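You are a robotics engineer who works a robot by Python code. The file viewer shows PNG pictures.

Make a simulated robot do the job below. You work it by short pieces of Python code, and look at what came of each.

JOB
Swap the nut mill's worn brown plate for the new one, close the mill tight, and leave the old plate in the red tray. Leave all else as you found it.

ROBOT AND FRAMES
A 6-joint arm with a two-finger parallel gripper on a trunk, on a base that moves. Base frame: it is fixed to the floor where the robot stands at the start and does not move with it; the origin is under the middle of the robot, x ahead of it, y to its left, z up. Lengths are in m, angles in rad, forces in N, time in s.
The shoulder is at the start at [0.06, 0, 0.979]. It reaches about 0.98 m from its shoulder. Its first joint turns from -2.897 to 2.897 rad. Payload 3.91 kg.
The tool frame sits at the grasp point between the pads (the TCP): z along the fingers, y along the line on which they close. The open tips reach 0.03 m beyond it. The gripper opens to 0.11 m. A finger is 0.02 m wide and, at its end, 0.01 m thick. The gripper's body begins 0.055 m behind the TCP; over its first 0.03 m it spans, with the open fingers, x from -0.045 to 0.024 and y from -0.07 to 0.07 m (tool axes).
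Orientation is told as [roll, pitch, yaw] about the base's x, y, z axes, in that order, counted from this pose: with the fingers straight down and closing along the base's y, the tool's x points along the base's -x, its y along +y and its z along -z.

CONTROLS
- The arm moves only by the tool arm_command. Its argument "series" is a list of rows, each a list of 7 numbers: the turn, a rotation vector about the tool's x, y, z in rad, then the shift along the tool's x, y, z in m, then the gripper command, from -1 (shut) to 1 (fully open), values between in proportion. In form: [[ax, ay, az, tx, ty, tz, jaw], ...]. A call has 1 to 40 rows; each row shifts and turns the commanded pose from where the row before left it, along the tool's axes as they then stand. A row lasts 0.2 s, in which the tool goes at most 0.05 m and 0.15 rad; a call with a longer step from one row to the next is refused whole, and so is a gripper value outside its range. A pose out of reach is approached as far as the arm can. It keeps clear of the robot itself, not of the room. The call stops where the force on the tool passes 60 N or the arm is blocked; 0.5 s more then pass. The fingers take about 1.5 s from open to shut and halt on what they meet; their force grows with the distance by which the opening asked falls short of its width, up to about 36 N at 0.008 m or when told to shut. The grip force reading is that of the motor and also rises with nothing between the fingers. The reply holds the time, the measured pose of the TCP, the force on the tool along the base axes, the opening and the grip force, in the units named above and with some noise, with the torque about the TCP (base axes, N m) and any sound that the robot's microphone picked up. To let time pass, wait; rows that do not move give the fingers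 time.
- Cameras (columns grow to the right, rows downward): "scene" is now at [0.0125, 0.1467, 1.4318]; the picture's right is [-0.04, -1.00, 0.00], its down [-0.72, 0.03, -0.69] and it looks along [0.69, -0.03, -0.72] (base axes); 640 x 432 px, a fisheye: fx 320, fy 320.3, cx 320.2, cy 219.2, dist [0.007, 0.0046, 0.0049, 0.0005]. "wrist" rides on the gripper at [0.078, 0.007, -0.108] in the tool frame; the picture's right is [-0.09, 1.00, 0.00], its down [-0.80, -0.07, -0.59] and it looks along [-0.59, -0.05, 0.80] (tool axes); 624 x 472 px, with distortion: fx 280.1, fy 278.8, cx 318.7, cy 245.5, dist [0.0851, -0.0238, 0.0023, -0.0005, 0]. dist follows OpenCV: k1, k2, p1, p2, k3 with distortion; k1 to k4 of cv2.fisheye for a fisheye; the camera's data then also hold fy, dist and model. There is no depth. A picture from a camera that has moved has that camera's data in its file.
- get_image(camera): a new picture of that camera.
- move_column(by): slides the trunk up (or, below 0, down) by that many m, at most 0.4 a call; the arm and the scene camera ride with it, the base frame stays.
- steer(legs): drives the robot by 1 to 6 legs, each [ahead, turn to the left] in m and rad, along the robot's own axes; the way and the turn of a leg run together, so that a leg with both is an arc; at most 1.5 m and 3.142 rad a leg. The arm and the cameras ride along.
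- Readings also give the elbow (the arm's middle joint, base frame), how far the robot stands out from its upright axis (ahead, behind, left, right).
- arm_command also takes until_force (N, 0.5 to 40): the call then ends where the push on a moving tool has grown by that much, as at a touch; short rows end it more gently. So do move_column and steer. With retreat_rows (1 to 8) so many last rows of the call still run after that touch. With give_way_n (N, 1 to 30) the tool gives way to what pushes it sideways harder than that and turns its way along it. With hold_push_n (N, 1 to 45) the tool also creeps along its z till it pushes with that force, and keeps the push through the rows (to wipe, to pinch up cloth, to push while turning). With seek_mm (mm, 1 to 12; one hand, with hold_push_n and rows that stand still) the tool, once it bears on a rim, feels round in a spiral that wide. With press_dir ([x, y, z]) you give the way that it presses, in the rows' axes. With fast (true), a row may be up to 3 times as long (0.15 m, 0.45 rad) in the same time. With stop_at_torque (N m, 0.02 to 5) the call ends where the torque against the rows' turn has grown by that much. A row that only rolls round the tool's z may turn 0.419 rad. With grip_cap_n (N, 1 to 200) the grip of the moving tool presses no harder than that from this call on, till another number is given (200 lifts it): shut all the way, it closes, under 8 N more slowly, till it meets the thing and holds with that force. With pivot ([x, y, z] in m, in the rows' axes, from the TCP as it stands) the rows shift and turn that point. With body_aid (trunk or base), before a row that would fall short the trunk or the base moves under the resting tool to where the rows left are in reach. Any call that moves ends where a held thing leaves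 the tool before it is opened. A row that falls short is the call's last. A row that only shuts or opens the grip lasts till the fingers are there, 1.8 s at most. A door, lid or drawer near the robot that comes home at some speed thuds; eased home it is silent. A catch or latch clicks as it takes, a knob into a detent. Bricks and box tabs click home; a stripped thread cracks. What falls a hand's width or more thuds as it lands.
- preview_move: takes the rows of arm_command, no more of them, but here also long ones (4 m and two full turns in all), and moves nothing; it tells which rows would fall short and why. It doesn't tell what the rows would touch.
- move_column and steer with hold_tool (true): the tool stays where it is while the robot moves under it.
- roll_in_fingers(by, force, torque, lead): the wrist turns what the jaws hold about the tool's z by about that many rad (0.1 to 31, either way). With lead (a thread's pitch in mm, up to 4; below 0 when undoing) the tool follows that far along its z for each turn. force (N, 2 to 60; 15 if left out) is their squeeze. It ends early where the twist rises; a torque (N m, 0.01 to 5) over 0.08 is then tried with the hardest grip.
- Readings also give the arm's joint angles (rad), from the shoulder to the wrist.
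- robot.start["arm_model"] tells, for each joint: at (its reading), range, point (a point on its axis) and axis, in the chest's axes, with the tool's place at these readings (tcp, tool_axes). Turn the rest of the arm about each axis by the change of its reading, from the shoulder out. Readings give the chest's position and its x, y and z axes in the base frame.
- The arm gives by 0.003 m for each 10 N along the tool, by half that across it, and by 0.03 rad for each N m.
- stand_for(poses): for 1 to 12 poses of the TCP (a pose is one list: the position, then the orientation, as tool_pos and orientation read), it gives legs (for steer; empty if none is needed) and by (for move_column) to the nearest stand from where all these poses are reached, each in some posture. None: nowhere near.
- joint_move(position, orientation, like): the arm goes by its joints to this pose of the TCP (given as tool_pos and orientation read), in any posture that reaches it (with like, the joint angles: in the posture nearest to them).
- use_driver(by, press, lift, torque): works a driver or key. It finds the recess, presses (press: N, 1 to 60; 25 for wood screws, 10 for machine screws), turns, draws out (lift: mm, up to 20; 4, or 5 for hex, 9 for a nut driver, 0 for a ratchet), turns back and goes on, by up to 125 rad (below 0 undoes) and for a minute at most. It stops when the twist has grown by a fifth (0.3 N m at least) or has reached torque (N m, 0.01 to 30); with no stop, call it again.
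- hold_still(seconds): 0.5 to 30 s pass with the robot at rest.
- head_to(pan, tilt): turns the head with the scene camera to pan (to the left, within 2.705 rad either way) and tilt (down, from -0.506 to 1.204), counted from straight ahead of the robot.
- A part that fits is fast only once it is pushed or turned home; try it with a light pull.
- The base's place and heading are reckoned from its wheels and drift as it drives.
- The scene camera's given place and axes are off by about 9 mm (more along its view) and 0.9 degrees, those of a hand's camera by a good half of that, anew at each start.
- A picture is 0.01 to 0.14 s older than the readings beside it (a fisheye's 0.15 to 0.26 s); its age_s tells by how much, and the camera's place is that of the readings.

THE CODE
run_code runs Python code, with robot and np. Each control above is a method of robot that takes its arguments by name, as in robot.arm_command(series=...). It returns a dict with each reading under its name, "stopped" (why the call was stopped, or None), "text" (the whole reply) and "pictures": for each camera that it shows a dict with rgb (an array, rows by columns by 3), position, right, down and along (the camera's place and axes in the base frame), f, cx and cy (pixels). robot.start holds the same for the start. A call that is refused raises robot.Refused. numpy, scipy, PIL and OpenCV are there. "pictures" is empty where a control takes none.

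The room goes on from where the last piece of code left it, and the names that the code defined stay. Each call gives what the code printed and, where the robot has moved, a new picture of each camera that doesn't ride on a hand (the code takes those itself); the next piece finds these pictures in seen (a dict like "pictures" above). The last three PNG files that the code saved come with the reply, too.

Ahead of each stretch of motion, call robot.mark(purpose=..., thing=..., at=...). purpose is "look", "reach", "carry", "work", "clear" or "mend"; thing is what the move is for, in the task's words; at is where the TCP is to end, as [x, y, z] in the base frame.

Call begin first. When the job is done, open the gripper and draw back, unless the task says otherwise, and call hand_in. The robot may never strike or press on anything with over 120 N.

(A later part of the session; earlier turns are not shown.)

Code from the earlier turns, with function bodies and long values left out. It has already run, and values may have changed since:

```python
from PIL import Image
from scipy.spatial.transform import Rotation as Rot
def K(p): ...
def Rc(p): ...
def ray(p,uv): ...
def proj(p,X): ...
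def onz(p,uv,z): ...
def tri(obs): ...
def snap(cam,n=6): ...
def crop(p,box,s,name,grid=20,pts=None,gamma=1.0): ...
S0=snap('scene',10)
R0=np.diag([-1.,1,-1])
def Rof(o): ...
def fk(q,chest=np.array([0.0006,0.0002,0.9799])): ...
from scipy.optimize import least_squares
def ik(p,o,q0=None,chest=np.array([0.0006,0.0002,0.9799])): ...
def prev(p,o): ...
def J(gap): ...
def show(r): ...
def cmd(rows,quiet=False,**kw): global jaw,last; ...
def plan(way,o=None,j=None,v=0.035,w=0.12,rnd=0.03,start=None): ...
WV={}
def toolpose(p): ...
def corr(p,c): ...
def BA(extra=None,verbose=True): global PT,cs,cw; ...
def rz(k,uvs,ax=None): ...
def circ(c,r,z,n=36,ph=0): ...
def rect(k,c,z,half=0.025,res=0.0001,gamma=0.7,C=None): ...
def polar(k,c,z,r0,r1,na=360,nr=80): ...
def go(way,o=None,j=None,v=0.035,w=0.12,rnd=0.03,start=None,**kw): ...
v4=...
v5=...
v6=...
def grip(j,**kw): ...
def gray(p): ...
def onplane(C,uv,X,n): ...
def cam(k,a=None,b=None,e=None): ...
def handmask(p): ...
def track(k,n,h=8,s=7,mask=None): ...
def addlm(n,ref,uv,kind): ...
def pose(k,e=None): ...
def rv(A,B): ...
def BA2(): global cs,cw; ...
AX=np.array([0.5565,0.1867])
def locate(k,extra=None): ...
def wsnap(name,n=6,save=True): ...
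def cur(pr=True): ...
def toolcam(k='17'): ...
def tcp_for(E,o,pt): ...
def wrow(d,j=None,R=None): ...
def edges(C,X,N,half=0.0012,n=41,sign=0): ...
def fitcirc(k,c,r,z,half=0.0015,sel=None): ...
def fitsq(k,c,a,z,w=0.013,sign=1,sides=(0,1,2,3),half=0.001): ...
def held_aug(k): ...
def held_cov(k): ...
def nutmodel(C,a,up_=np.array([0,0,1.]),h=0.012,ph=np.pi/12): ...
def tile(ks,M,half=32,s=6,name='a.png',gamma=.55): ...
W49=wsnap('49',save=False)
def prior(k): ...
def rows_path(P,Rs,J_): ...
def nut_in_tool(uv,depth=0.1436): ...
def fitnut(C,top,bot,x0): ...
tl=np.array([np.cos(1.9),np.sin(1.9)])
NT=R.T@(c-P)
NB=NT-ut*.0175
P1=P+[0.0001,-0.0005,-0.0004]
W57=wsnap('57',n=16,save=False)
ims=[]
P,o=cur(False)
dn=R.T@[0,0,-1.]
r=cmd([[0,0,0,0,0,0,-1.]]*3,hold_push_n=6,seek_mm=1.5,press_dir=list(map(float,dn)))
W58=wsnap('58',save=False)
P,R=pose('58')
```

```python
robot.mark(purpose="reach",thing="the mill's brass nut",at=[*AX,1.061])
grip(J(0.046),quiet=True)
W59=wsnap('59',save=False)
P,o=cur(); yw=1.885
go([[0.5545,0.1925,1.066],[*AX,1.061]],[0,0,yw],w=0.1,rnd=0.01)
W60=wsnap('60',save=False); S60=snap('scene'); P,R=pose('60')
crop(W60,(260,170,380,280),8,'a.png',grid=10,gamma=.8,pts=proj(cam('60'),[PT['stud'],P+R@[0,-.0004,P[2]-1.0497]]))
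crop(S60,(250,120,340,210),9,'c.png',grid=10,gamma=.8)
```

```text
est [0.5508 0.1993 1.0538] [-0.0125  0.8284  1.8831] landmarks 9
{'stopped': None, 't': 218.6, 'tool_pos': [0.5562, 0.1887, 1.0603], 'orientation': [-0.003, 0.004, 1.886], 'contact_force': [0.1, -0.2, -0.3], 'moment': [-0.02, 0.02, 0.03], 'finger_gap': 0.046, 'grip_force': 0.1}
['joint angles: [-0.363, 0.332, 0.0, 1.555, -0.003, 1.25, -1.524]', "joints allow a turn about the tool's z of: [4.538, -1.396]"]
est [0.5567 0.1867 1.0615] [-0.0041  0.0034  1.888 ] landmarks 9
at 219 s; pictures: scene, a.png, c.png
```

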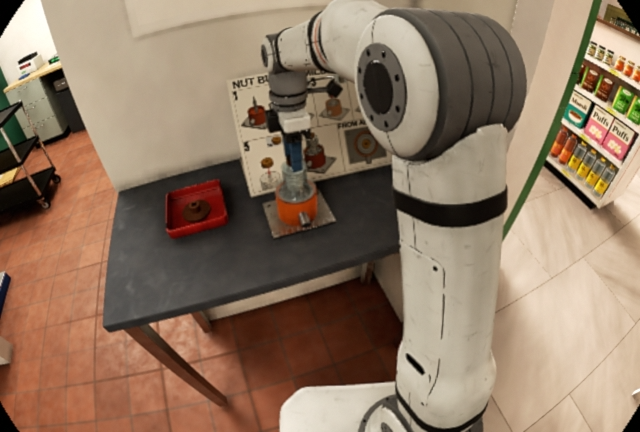

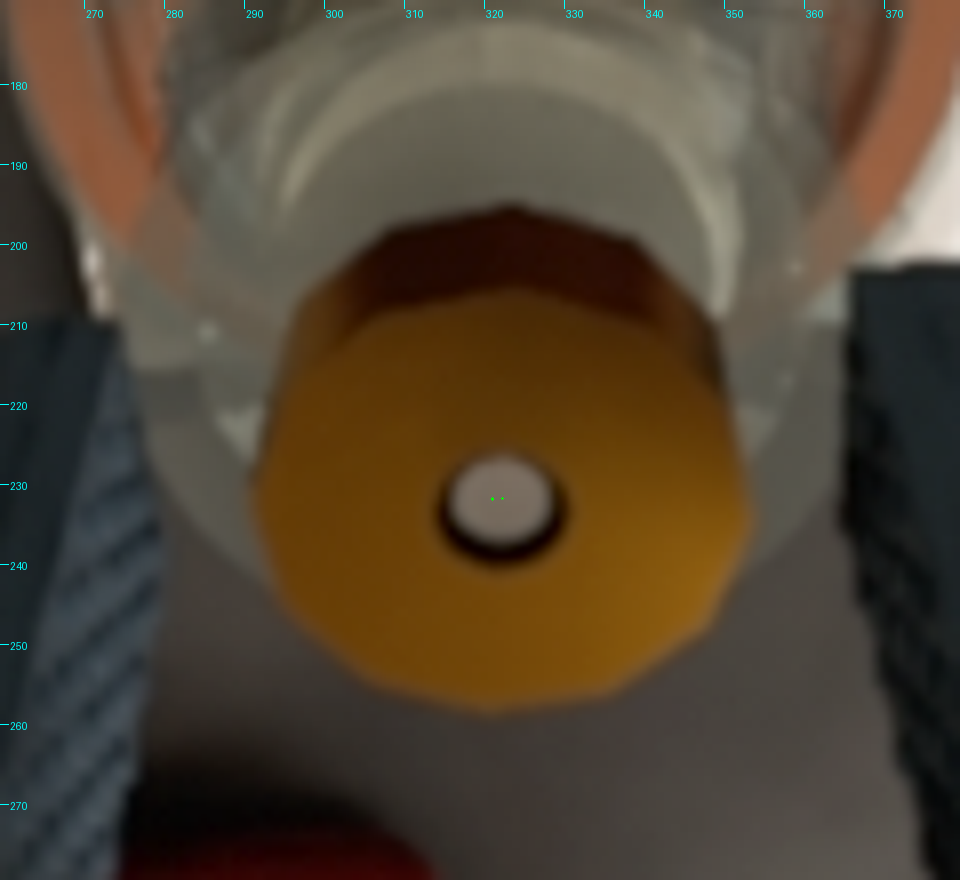

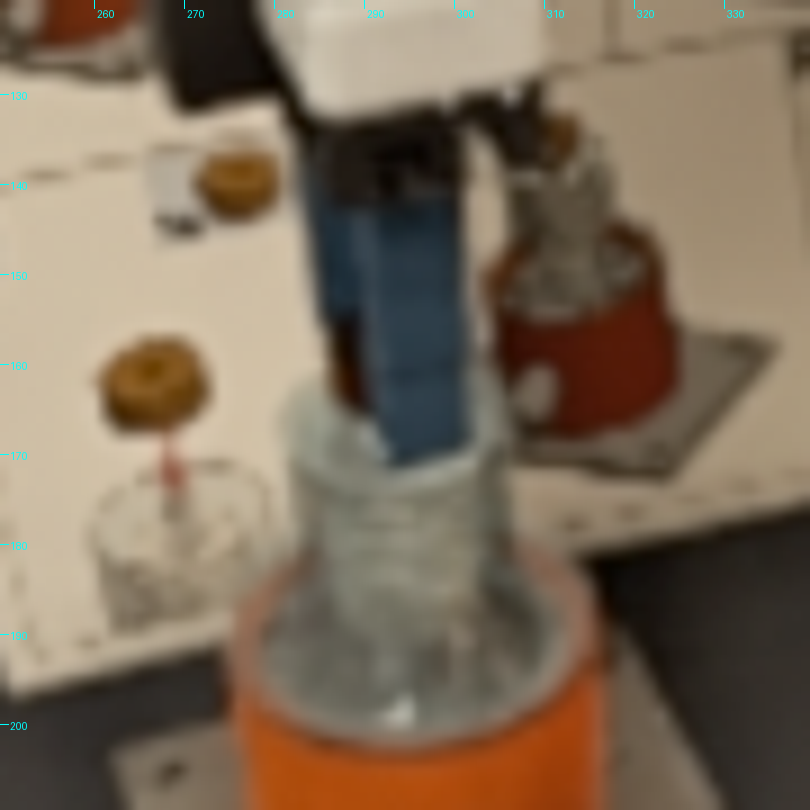

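```python
robot.mark(purpose="work",thing="the mill's brass nut (screw tight)",at=[*AX,1.056])
r=robot.roll_in_fingers(by=31,force=15,torque=0.5,lead=1.25); last=r; print(r['text']); cur()
W61=wsnap('61',save=False)
crop(W61,(260,170,380,280),8,'a.png',grid=10,gamma=.8,pts=proj(cam('61'),np.r_[circ(AX,.016,1.0468,12,-.195),[PT['stud']]]))
```

```text
t: 276.2
tool_pos: [0.5551, 0.1868, 1.0546]
orientation: [0.002, 0.0, -2.308]
contact_force: [0.3, -0.1, 0.2]
mean force: [-0.25, 0.17, 0.41]
moment: [-0.01, 0.01, 0.0]
finger_gap: 0.045
grip_force: 0.1
joint angles: [-0.36, 0.335, 0.0, 1.567, -0.002, 1.237, 2.669]
elbow: [0.2155, 0.0608, 1.344]
trunk travel left (down, up): [-0.404, 0.206]
robot x, y, heading: [-0.0023, 0.0018, 0.003]
stands out: [0.639, 0.26, 0.264, 0.263]
chest position: [0.0007, 0.0002, 0.9799]
chest axes: [[1.0, 0.0, -0.0001], [0.0, 1.0, 0.0], [0.0001, 0.0, 1.0]]
head pan, tilt: [-0.037, 0.808]
fingers rolled: 26.18
strokes: 9
est [0.5569 0.186  1.0555] [ 0.0016  0.0011 -2.3083] landmarks 4
at 276 s; pictures: scene, a.png
```

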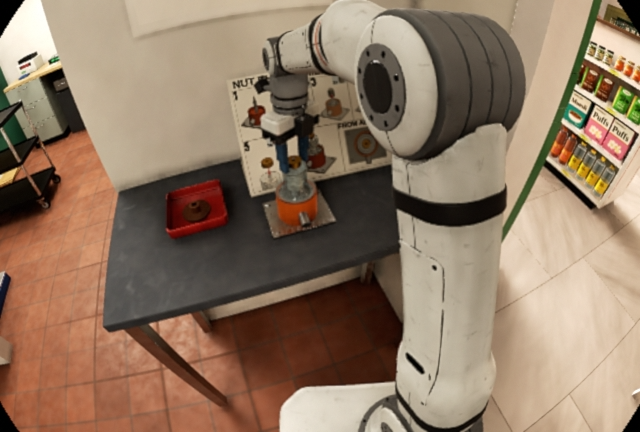

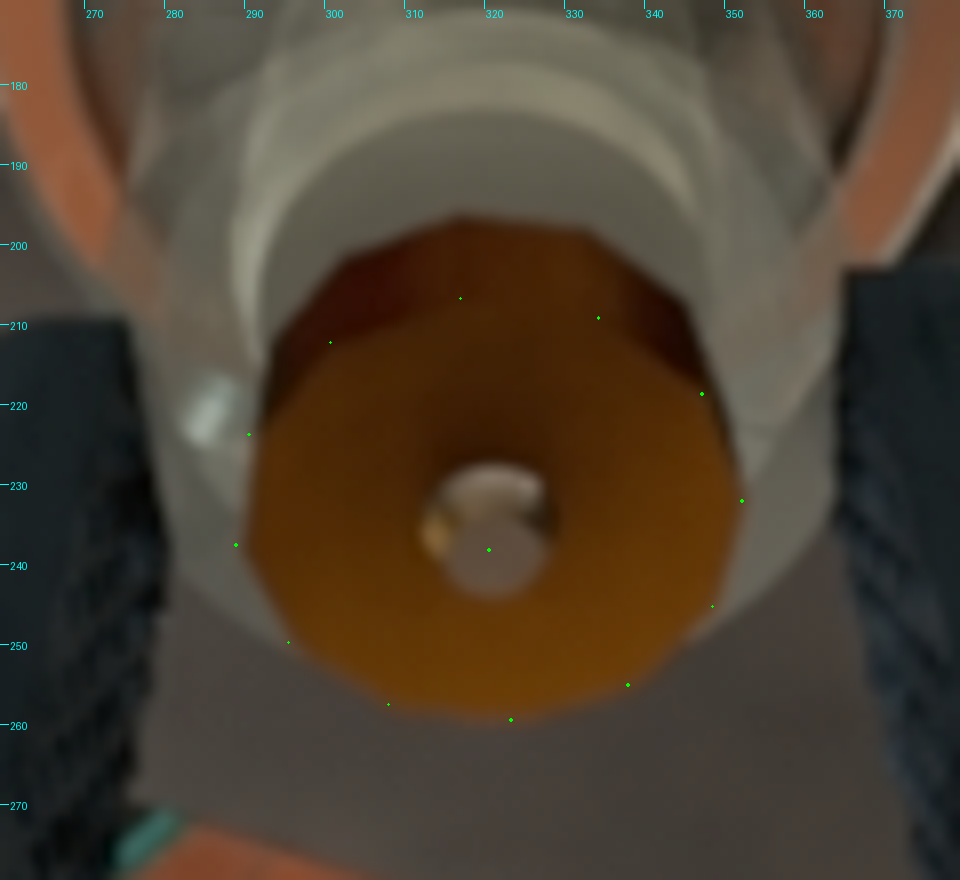

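```python
print({k:v for k,v in r.items() if k not in ('text','pictures')})
v61=[(317,207),(334,209.3),(347,218.8),(352.6,232.3),(349,245.5),(338.3,255.5),(323.3,260),(308,258.2),(295.8,250),(289.7,237.7),(291.2,223.8),(301,212.4)]
for k,v,st in (('4',v4,(323.3,226.8)),('5',v5,(321.8,241.6)),('6',v6,(322,235.8)),('61',v61,(321.3,239))):
    def f(z): return np.r_[onz(cam(k),v,z[0]).mean(0)[:2]-onz(cam(k),st,1.0497)[:2]]
    print(k,1.0497-least_squares(f,[1.046],gtol=1e-15).x)
```

```text
{'stopped': None, 't': 276.2, 'tool_pos': [0.5551, 0.1868, 1.0546], 'orientation': [0.002, 0.0, -2.308], 'contact_force': [0.3, -0.1, 0.2], 'mean force': [-0.25, 0.17, 0.41], 'moment': [-0.01, 0.01, 0.0], 'finger_gap': 0.045, 'grip_force': 0.1, 'joint angles': [-0.36, 0.335, 0.0, 1.567, -0.002, 1.237, 2.669], 'elbow': [0.2155, 0.0608, 1.344], 'trunk travel left (down, up)': [-0.404, 0.206], 'robot x, y, heading': [-0.0023, 0.0018, 0.003], 'stands out': [0.639, 0.26, 0.264, 0.263], 'chest position': [0.0007, 0.0002, 0.9799], 'chest axes': [[1.0, 0.0, -0.0001], [0.0, 1.0, 0.0], [0.0001, 0.0, 1.0]], 'head pan, tilt': [-0.037, 0.808], 'fingers rolled': 26.18, 'strokes': 9}
4 [0.0029]
5 [0.0031]
6 [0.0022]
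61 [0.0035]
at 276 s; pictures: none, as the robot has not moved
```

```python
r=robot.roll_in_fingers(by=3.14,force=25,torque=0.5,lead=1.25); last=r; print(r['text']); cur()
W62=wsnap('62',save=False)
crop(W62,(260,170,380,280),8,'a.png',grid=10,gamma=.8,pts=proj(cam('62'),np.r_[circ(AX,.016,1.0468,12,-.195),[PT['stud']]]))
```

```text
t: 293.2
tool_pos: [0.557, 0.1854, 1.0524]
orientation: [0.002, 0.003, -2.305]
contact_force: [0.5, -1.3, 0.4]
mean force: [-0.51, 1.01, -0.09]
moment: [0.04, 0.01, 0.02]
finger_gap: 0.0463
grip_force: 0.1
joint angles: [-0.358, 0.335, 0.0, 1.571, 0.0, 1.234, 2.663]
elbow: [0.2155, 0.0608, 1.344]
trunk travel left (down, up): [-0.404, 0.206]
robot x, y, heading: [-0.0023, 0.0018, 0.003]
stands out: [0.639, 0.26, 0.264, 0.263]
chest position: [0.0007, 0.0003, 0.9799]
chest axes: [[1.0, 0.0, -0.0001], [0.0, 1.0, -0.0001], [0.0001, 0.0001, 1.0]]
head pan, tilt: [-0.037, 0.808]
fingers rolled: 3.142
strokes: 3
est [0.5573 0.1853 1.0536] [ 0.0015  0.0024 -2.3043] landmarks 5
at 293 s; pictures: scene, a.png
```

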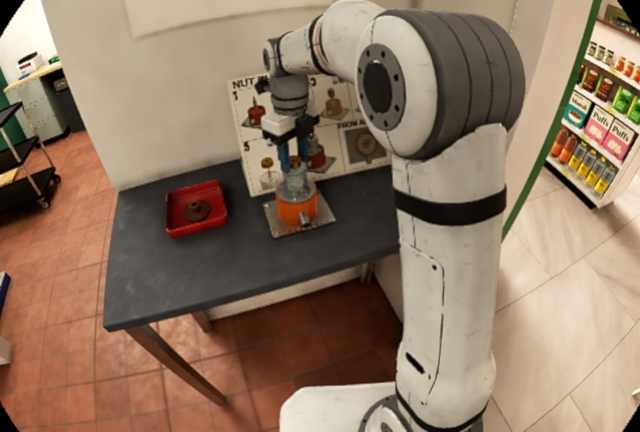

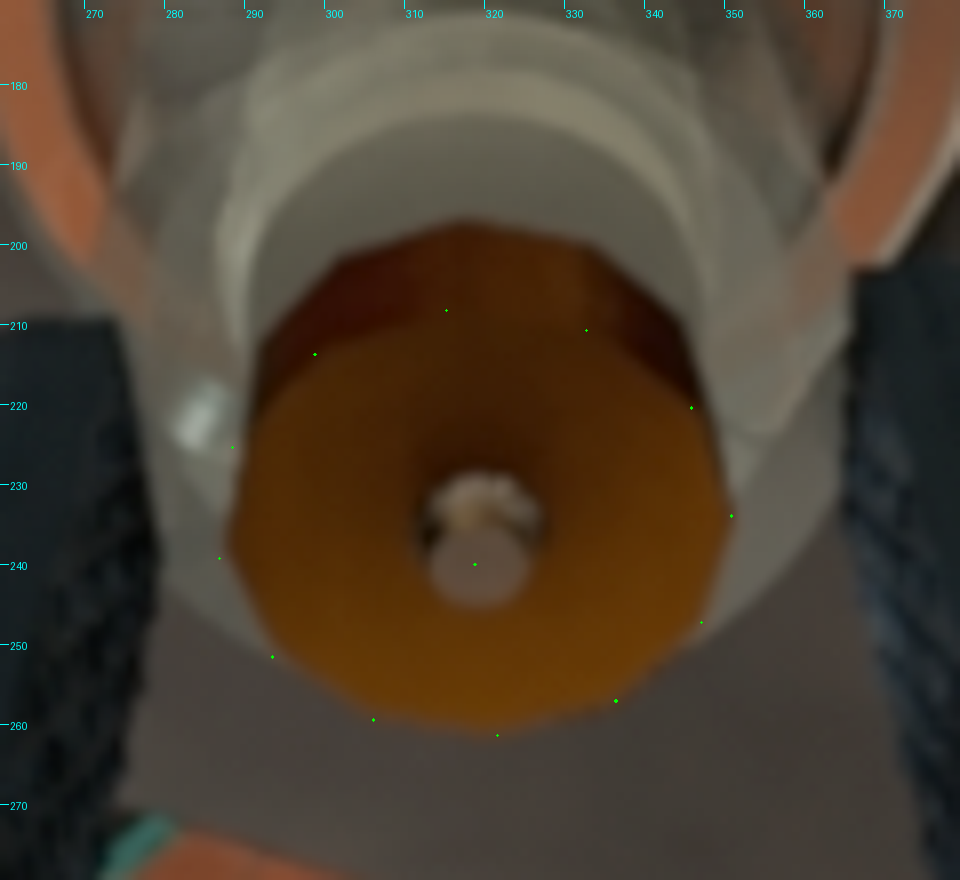

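```python
def nutfit(k,z=1.0465):
    P,R=pose(k); yw=Rot.from_matrix(R@R0).as_euler('xyz')[2]; f=np.array([np.cos(yw),np.sin(yw)]); C=cam(k)
    # stud top
    c=AX.copy()
    for it in range(3):
        X=circ(c,.0032,1.0497,60); N=(X-np.r_[c,1.0497])/.0032; m=N[:,:2]@f>0.3; uv,ok=edges(C,X[m],N[m],.0009); V=onz(C,uv[ok],1.0497)[:,:2]
        c=least_squares(lambda x:(np.linalg.norm(V-x,axis=1)-.0032)*1e4,c,loss='soft_l1').x
    out=[]
    for zz,sg in ((z,1),(z-.012,-1)):
        X=circ(c,.0157,zz,240); N=(X-np.r_[c,zz])/.0157; m=sg*N[:,:2]@f>0.25; uv,ok=edges(C,X[m],N[m],.0014); uv=uv[ok]
        def g(x):
            V=onz(C,uv,x[0])[:,:2]-c-x[2]*np.array([-f[1],f[0]]); a=np.arctan2(V[:,1],V[:,0]); return (np.linalg.norm(V,axis=1)*np.cos((a-x[1])%(np.pi/6)-np.pi/12)-.01545)*1e4
        s=min([least_squares(g,[zz,p0,0],loss='soft_l1',x_scale=[.001,.1,.001]) for p0 in (-.2,0,.2)],key=lambda s:s.cost); out+=[s.x[0],(s.x[1]+.4)%(np.pi/6)-.4]
    print(k,c,np.array(out))
for k in ('4','5','61','62'): nutfit(k)
nutfit('6',1.048);nutfit('7',1.051);nutfit('60',1.051)
ims=[]
for k in ('5','61','62'):
    uv=proj(cam(k),PT['stud']).round().astype(int); crop(WV[k],(uv[0]-20,uv[1]-22,uv[0]+20,uv[1]+26),10,'/tmp/t.bmp',grid=0,gamma=.7); ims.append(np.array(Image.open('/tmp/t.bmp')))
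Image.fromarray(np.hstack(ims)).save('a.png')
```

```text
4 [0.5566 0.1866] [ 1.047  -0.2128  1.035  -0.2085]
5 [0.5565 0.1866] [ 1.047  -0.2232  1.035  -0.2126]
61 [0.5564 0.1862] [ 1.0466 -0.1675  1.0347 -0.1725]
62 [0.5566 0.1865] [ 1.0464 -0.2346  1.0348 -0.23  ]
6 [0.5565 0.1865] [ 1.0483 -0.33    1.0362 -0.3333]
7 [0.5564 0.1868] [ 1.0517 -0.3306  1.0392 -0.3167]
60 [0.5565 0.1868] [ 1.0517 -0.3382  1.0393 -0.336 ]
at 293 s; pictures: a.png
```

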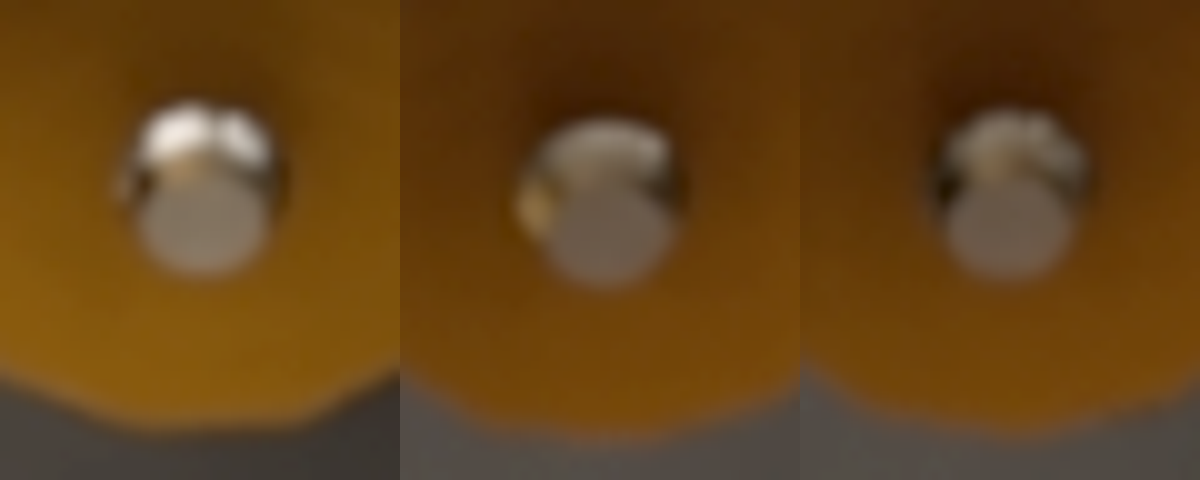

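```python
go([*AX,1.055],[0,0,-1.149],w=0.14,quiet=True)
grip(-1)
r=cmd([[0,0,0.04,0,0,0,-1.]]*16,stop_at_torque=0.5); cur()
W63=wsnap('63',save=False); nutfit('63')
crop(W63,(260,170,380,280),8,'a.png',grid=10,gamma=.8,pts=proj(cam('63'),np.r_[circ(AX,.016,1.0465,12,-.232),[PT['stud']]]))
```

```text
est [0.5563 0.1876 1.0563] [ 0.0033 -0.     -1.1658] landmarks 8
{'stopped': None, 't': 296.7, 'tool_pos': [0.5561, 0.1881, 1.0556], 'orientation': [0.0, 0.0, -1.146], 'contact_force': [-0.6, 0.0, 0.3], 'moment': [0.03, -0.12, -0.03], 'finger_gap': 0.0307, 'grip_force': 36.2}
['mean force: [-0.76, -0.03, 0.04]', 'joint angles: [-0.363, 0.337, 0.0, 1.566, 0.0, 1.239, 1.51]', "joints allow a turn about the tool's z of: [1.396, -4.363]"]
{'stopped': 'stopped in row 16: the torque grew by the amount asked; the commanded pose is now the measured one', 't': 300.7, 'tool_pos': [0.5563, 0.1875, 1.0545], 'orientation': [0.0, 0.0, -1.706], 'contact_force': [0.7, -0.5, -0.1], 'moment': [0.01, 0.22, -0.38], 'finger_gap': 0.029, 'grip_force': 36.1}
['joint angles: [-0.361, 0.339, 0.0, 1.562, 0.0, 1.243, 2.068]', "joints allow a turn about the tool's z of: [0.873, -5.061]", 'stopped in row 16: the torque grew by the amount asked; the commanded pose is now the measured one']
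est [0.5573 0.1878 1.0557] [-0.0011  0.0001 -1.7057] landmarks 7
63 [0.5567 0.1863] [ 1.047  -0.2582  1.0349 -0.271 ]
at 301 s; pictures: scene, a.png
```

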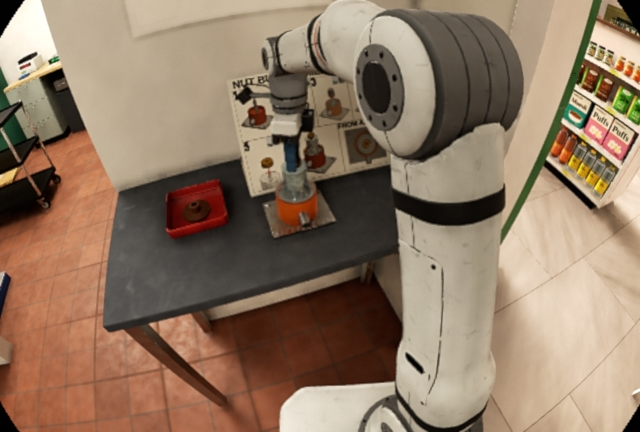

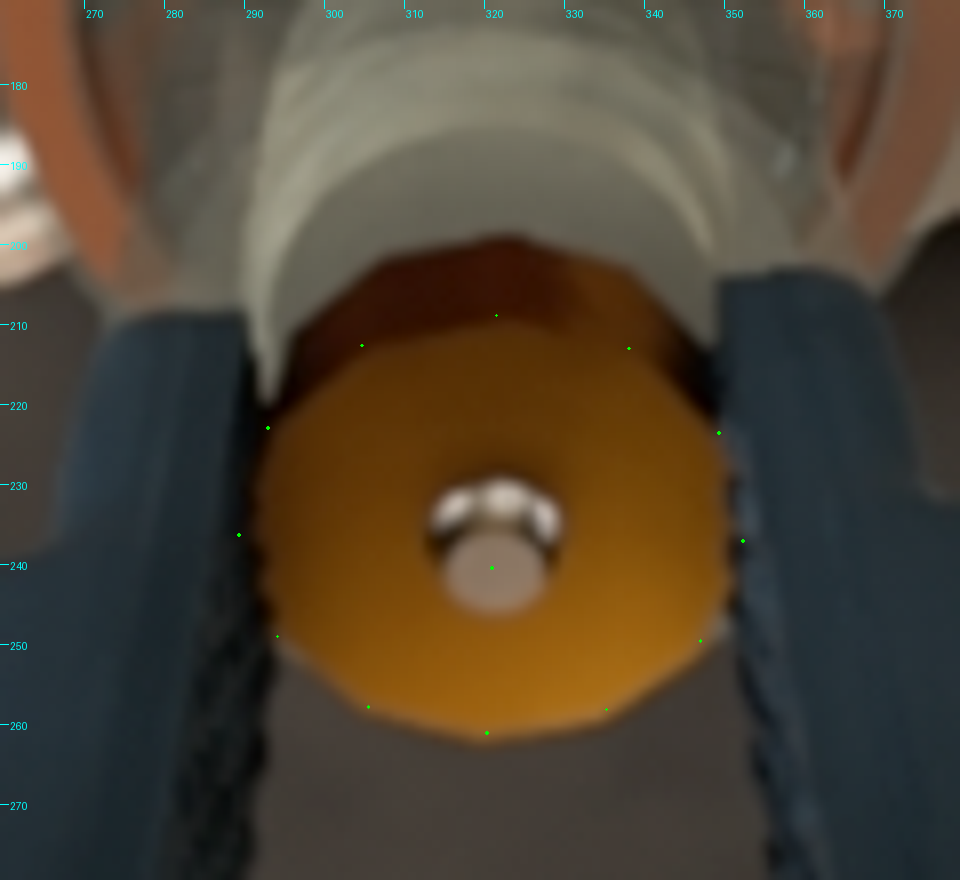

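```python
r=cmd([[0,0,0.012,0,0,0,-1.]]*3+[[0,0,0,0,0,0,-1.]]*2); cur()
W64=wsnap('64',save=False); nutfit('64')
```

```text
{'stopped': None, 't': 301.8, 'tool_pos': [0.5563, 0.1875, 1.0545], 'orientation': [-0.001, 0.0, -1.716], 'contact_force': [-1.7, 0.3, 0.9], 'moment': [0.01, -0.06, 0.51], 'finger_gap': 0.029, 'grip_force': 35.6}
['mean force: [0.02, -0.52, 0.66]', 'joint angles: [-0.363, 0.339, 0.0, 1.562, 0.0, 1.243, 2.079]', "joints allow a turn about the tool's z of: [0.873, -5.061]"]
est [0.5574 0.1879 1.0556] [-0.0014 -0.0005 -1.7143] landmarks 7
64 [0.5567 0.1864] [ 1.047  -0.2577  1.0348 -0.2737]
at 302 s; pictures: scene
```

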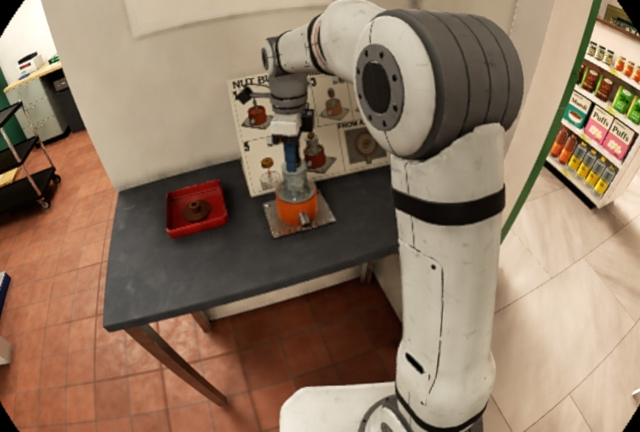

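```python
robot.mark(purpose="clear",thing="the closed mill",at=[0.48,0.07,1.16])
P,o=cur(False); jaw=J(0.055)
cmd([[0,0,0,0,0,0,jaw]]+plan([[P[0],P[1],1.14],[0.48,0.07,1.16]],[0,0,-1.0],j=1.0,start=(P,o),rnd=0.04))
W65=wsnap('65'); S65=snap('scene',10)
crop(S65,(110,130,430,260),4,'a.png',grid=0,gamma=.8); crop(S0,(110,130,430,260),4,'b.png',grid=0,gamma=.8)
```

```text
{'stopped': None, 't': 304.5, 'tool_pos': [0.4764, 0.0705, 1.158], 'orientation': [0.001, 0.001, -1.017], 'contact_force': [0.3, 0.5, 0.2], 'moment': [0.02, 0.01, 0.01], 'finger_gap': 0.1096, 'grip_force': 0.0}
['joint angles: [-0.166, 0.033, 0.0, 1.679, 0.003, 1.429, 1.182]', "joints allow a turn about the tool's z of: [1.745, -4.189]"]
at 305 s; pictures: scene, w.png, a.png, b.png
```

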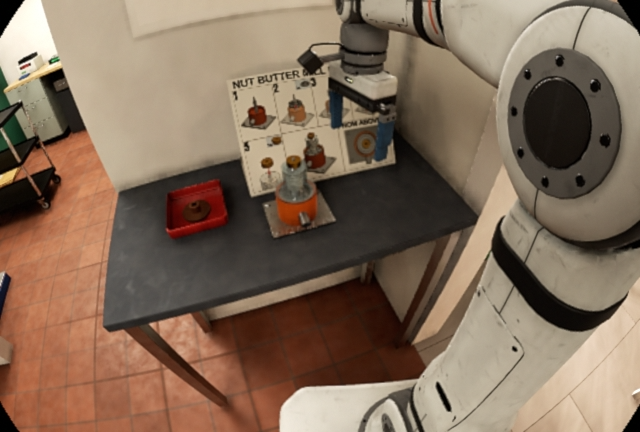

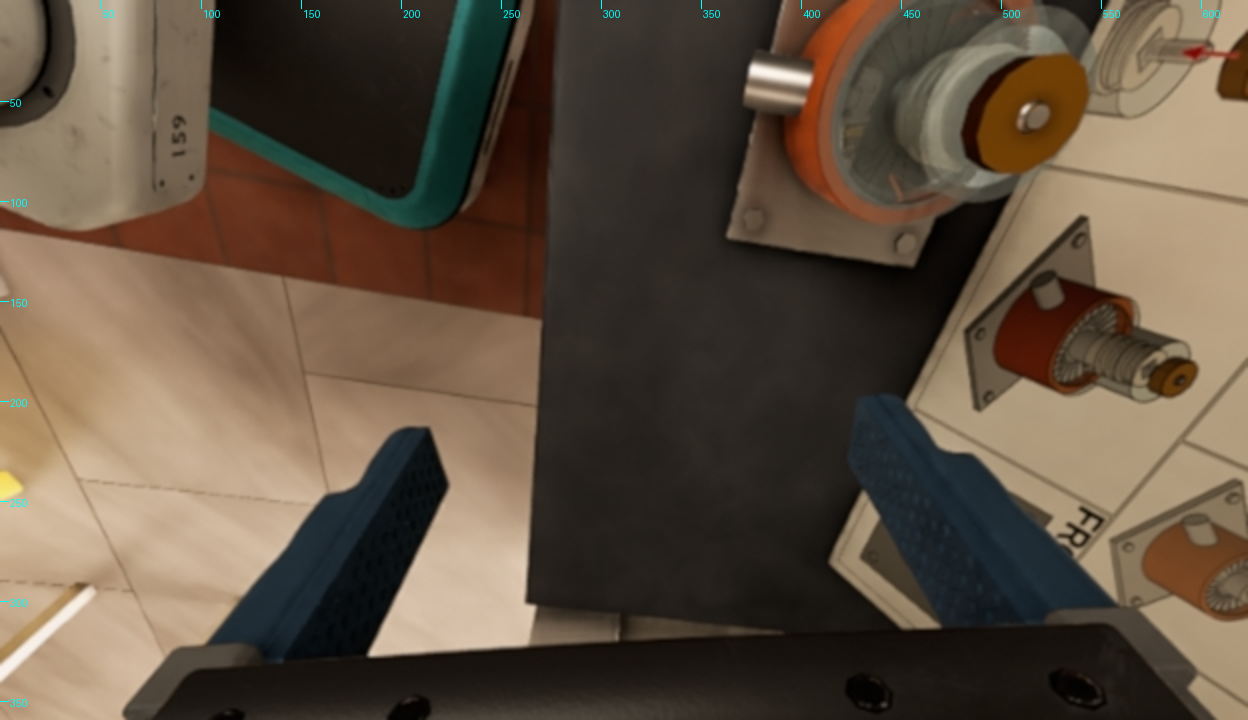

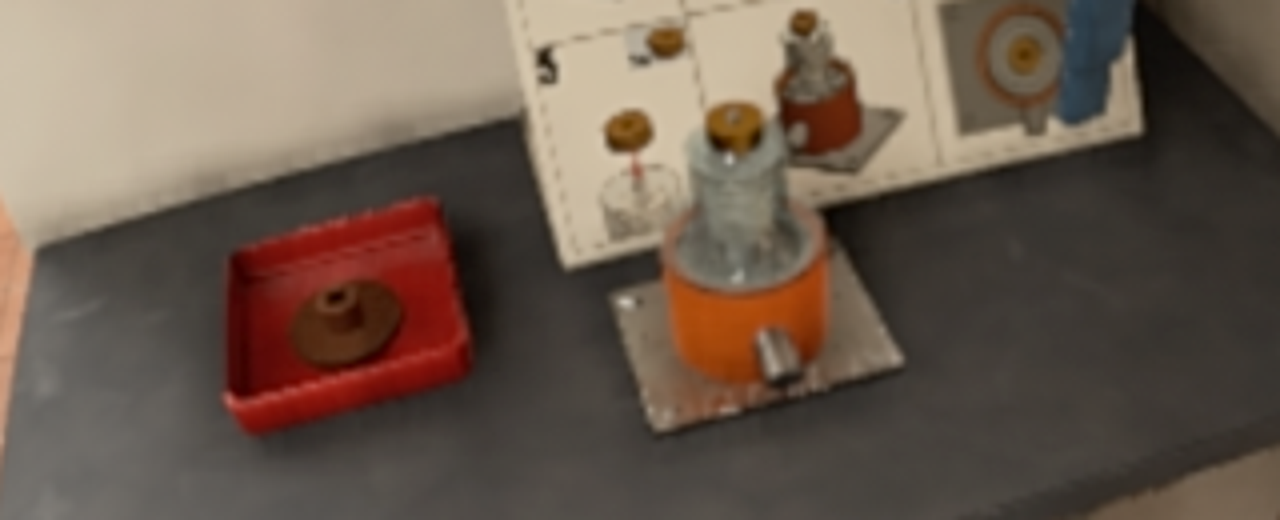

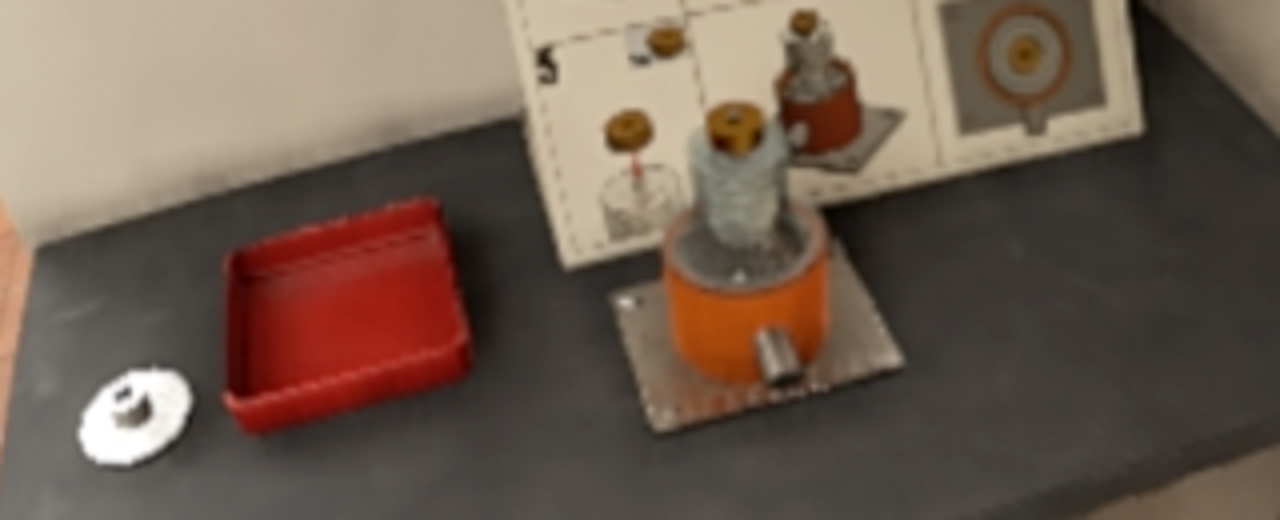

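Request:
hand_in()

```text
Handed in.
```

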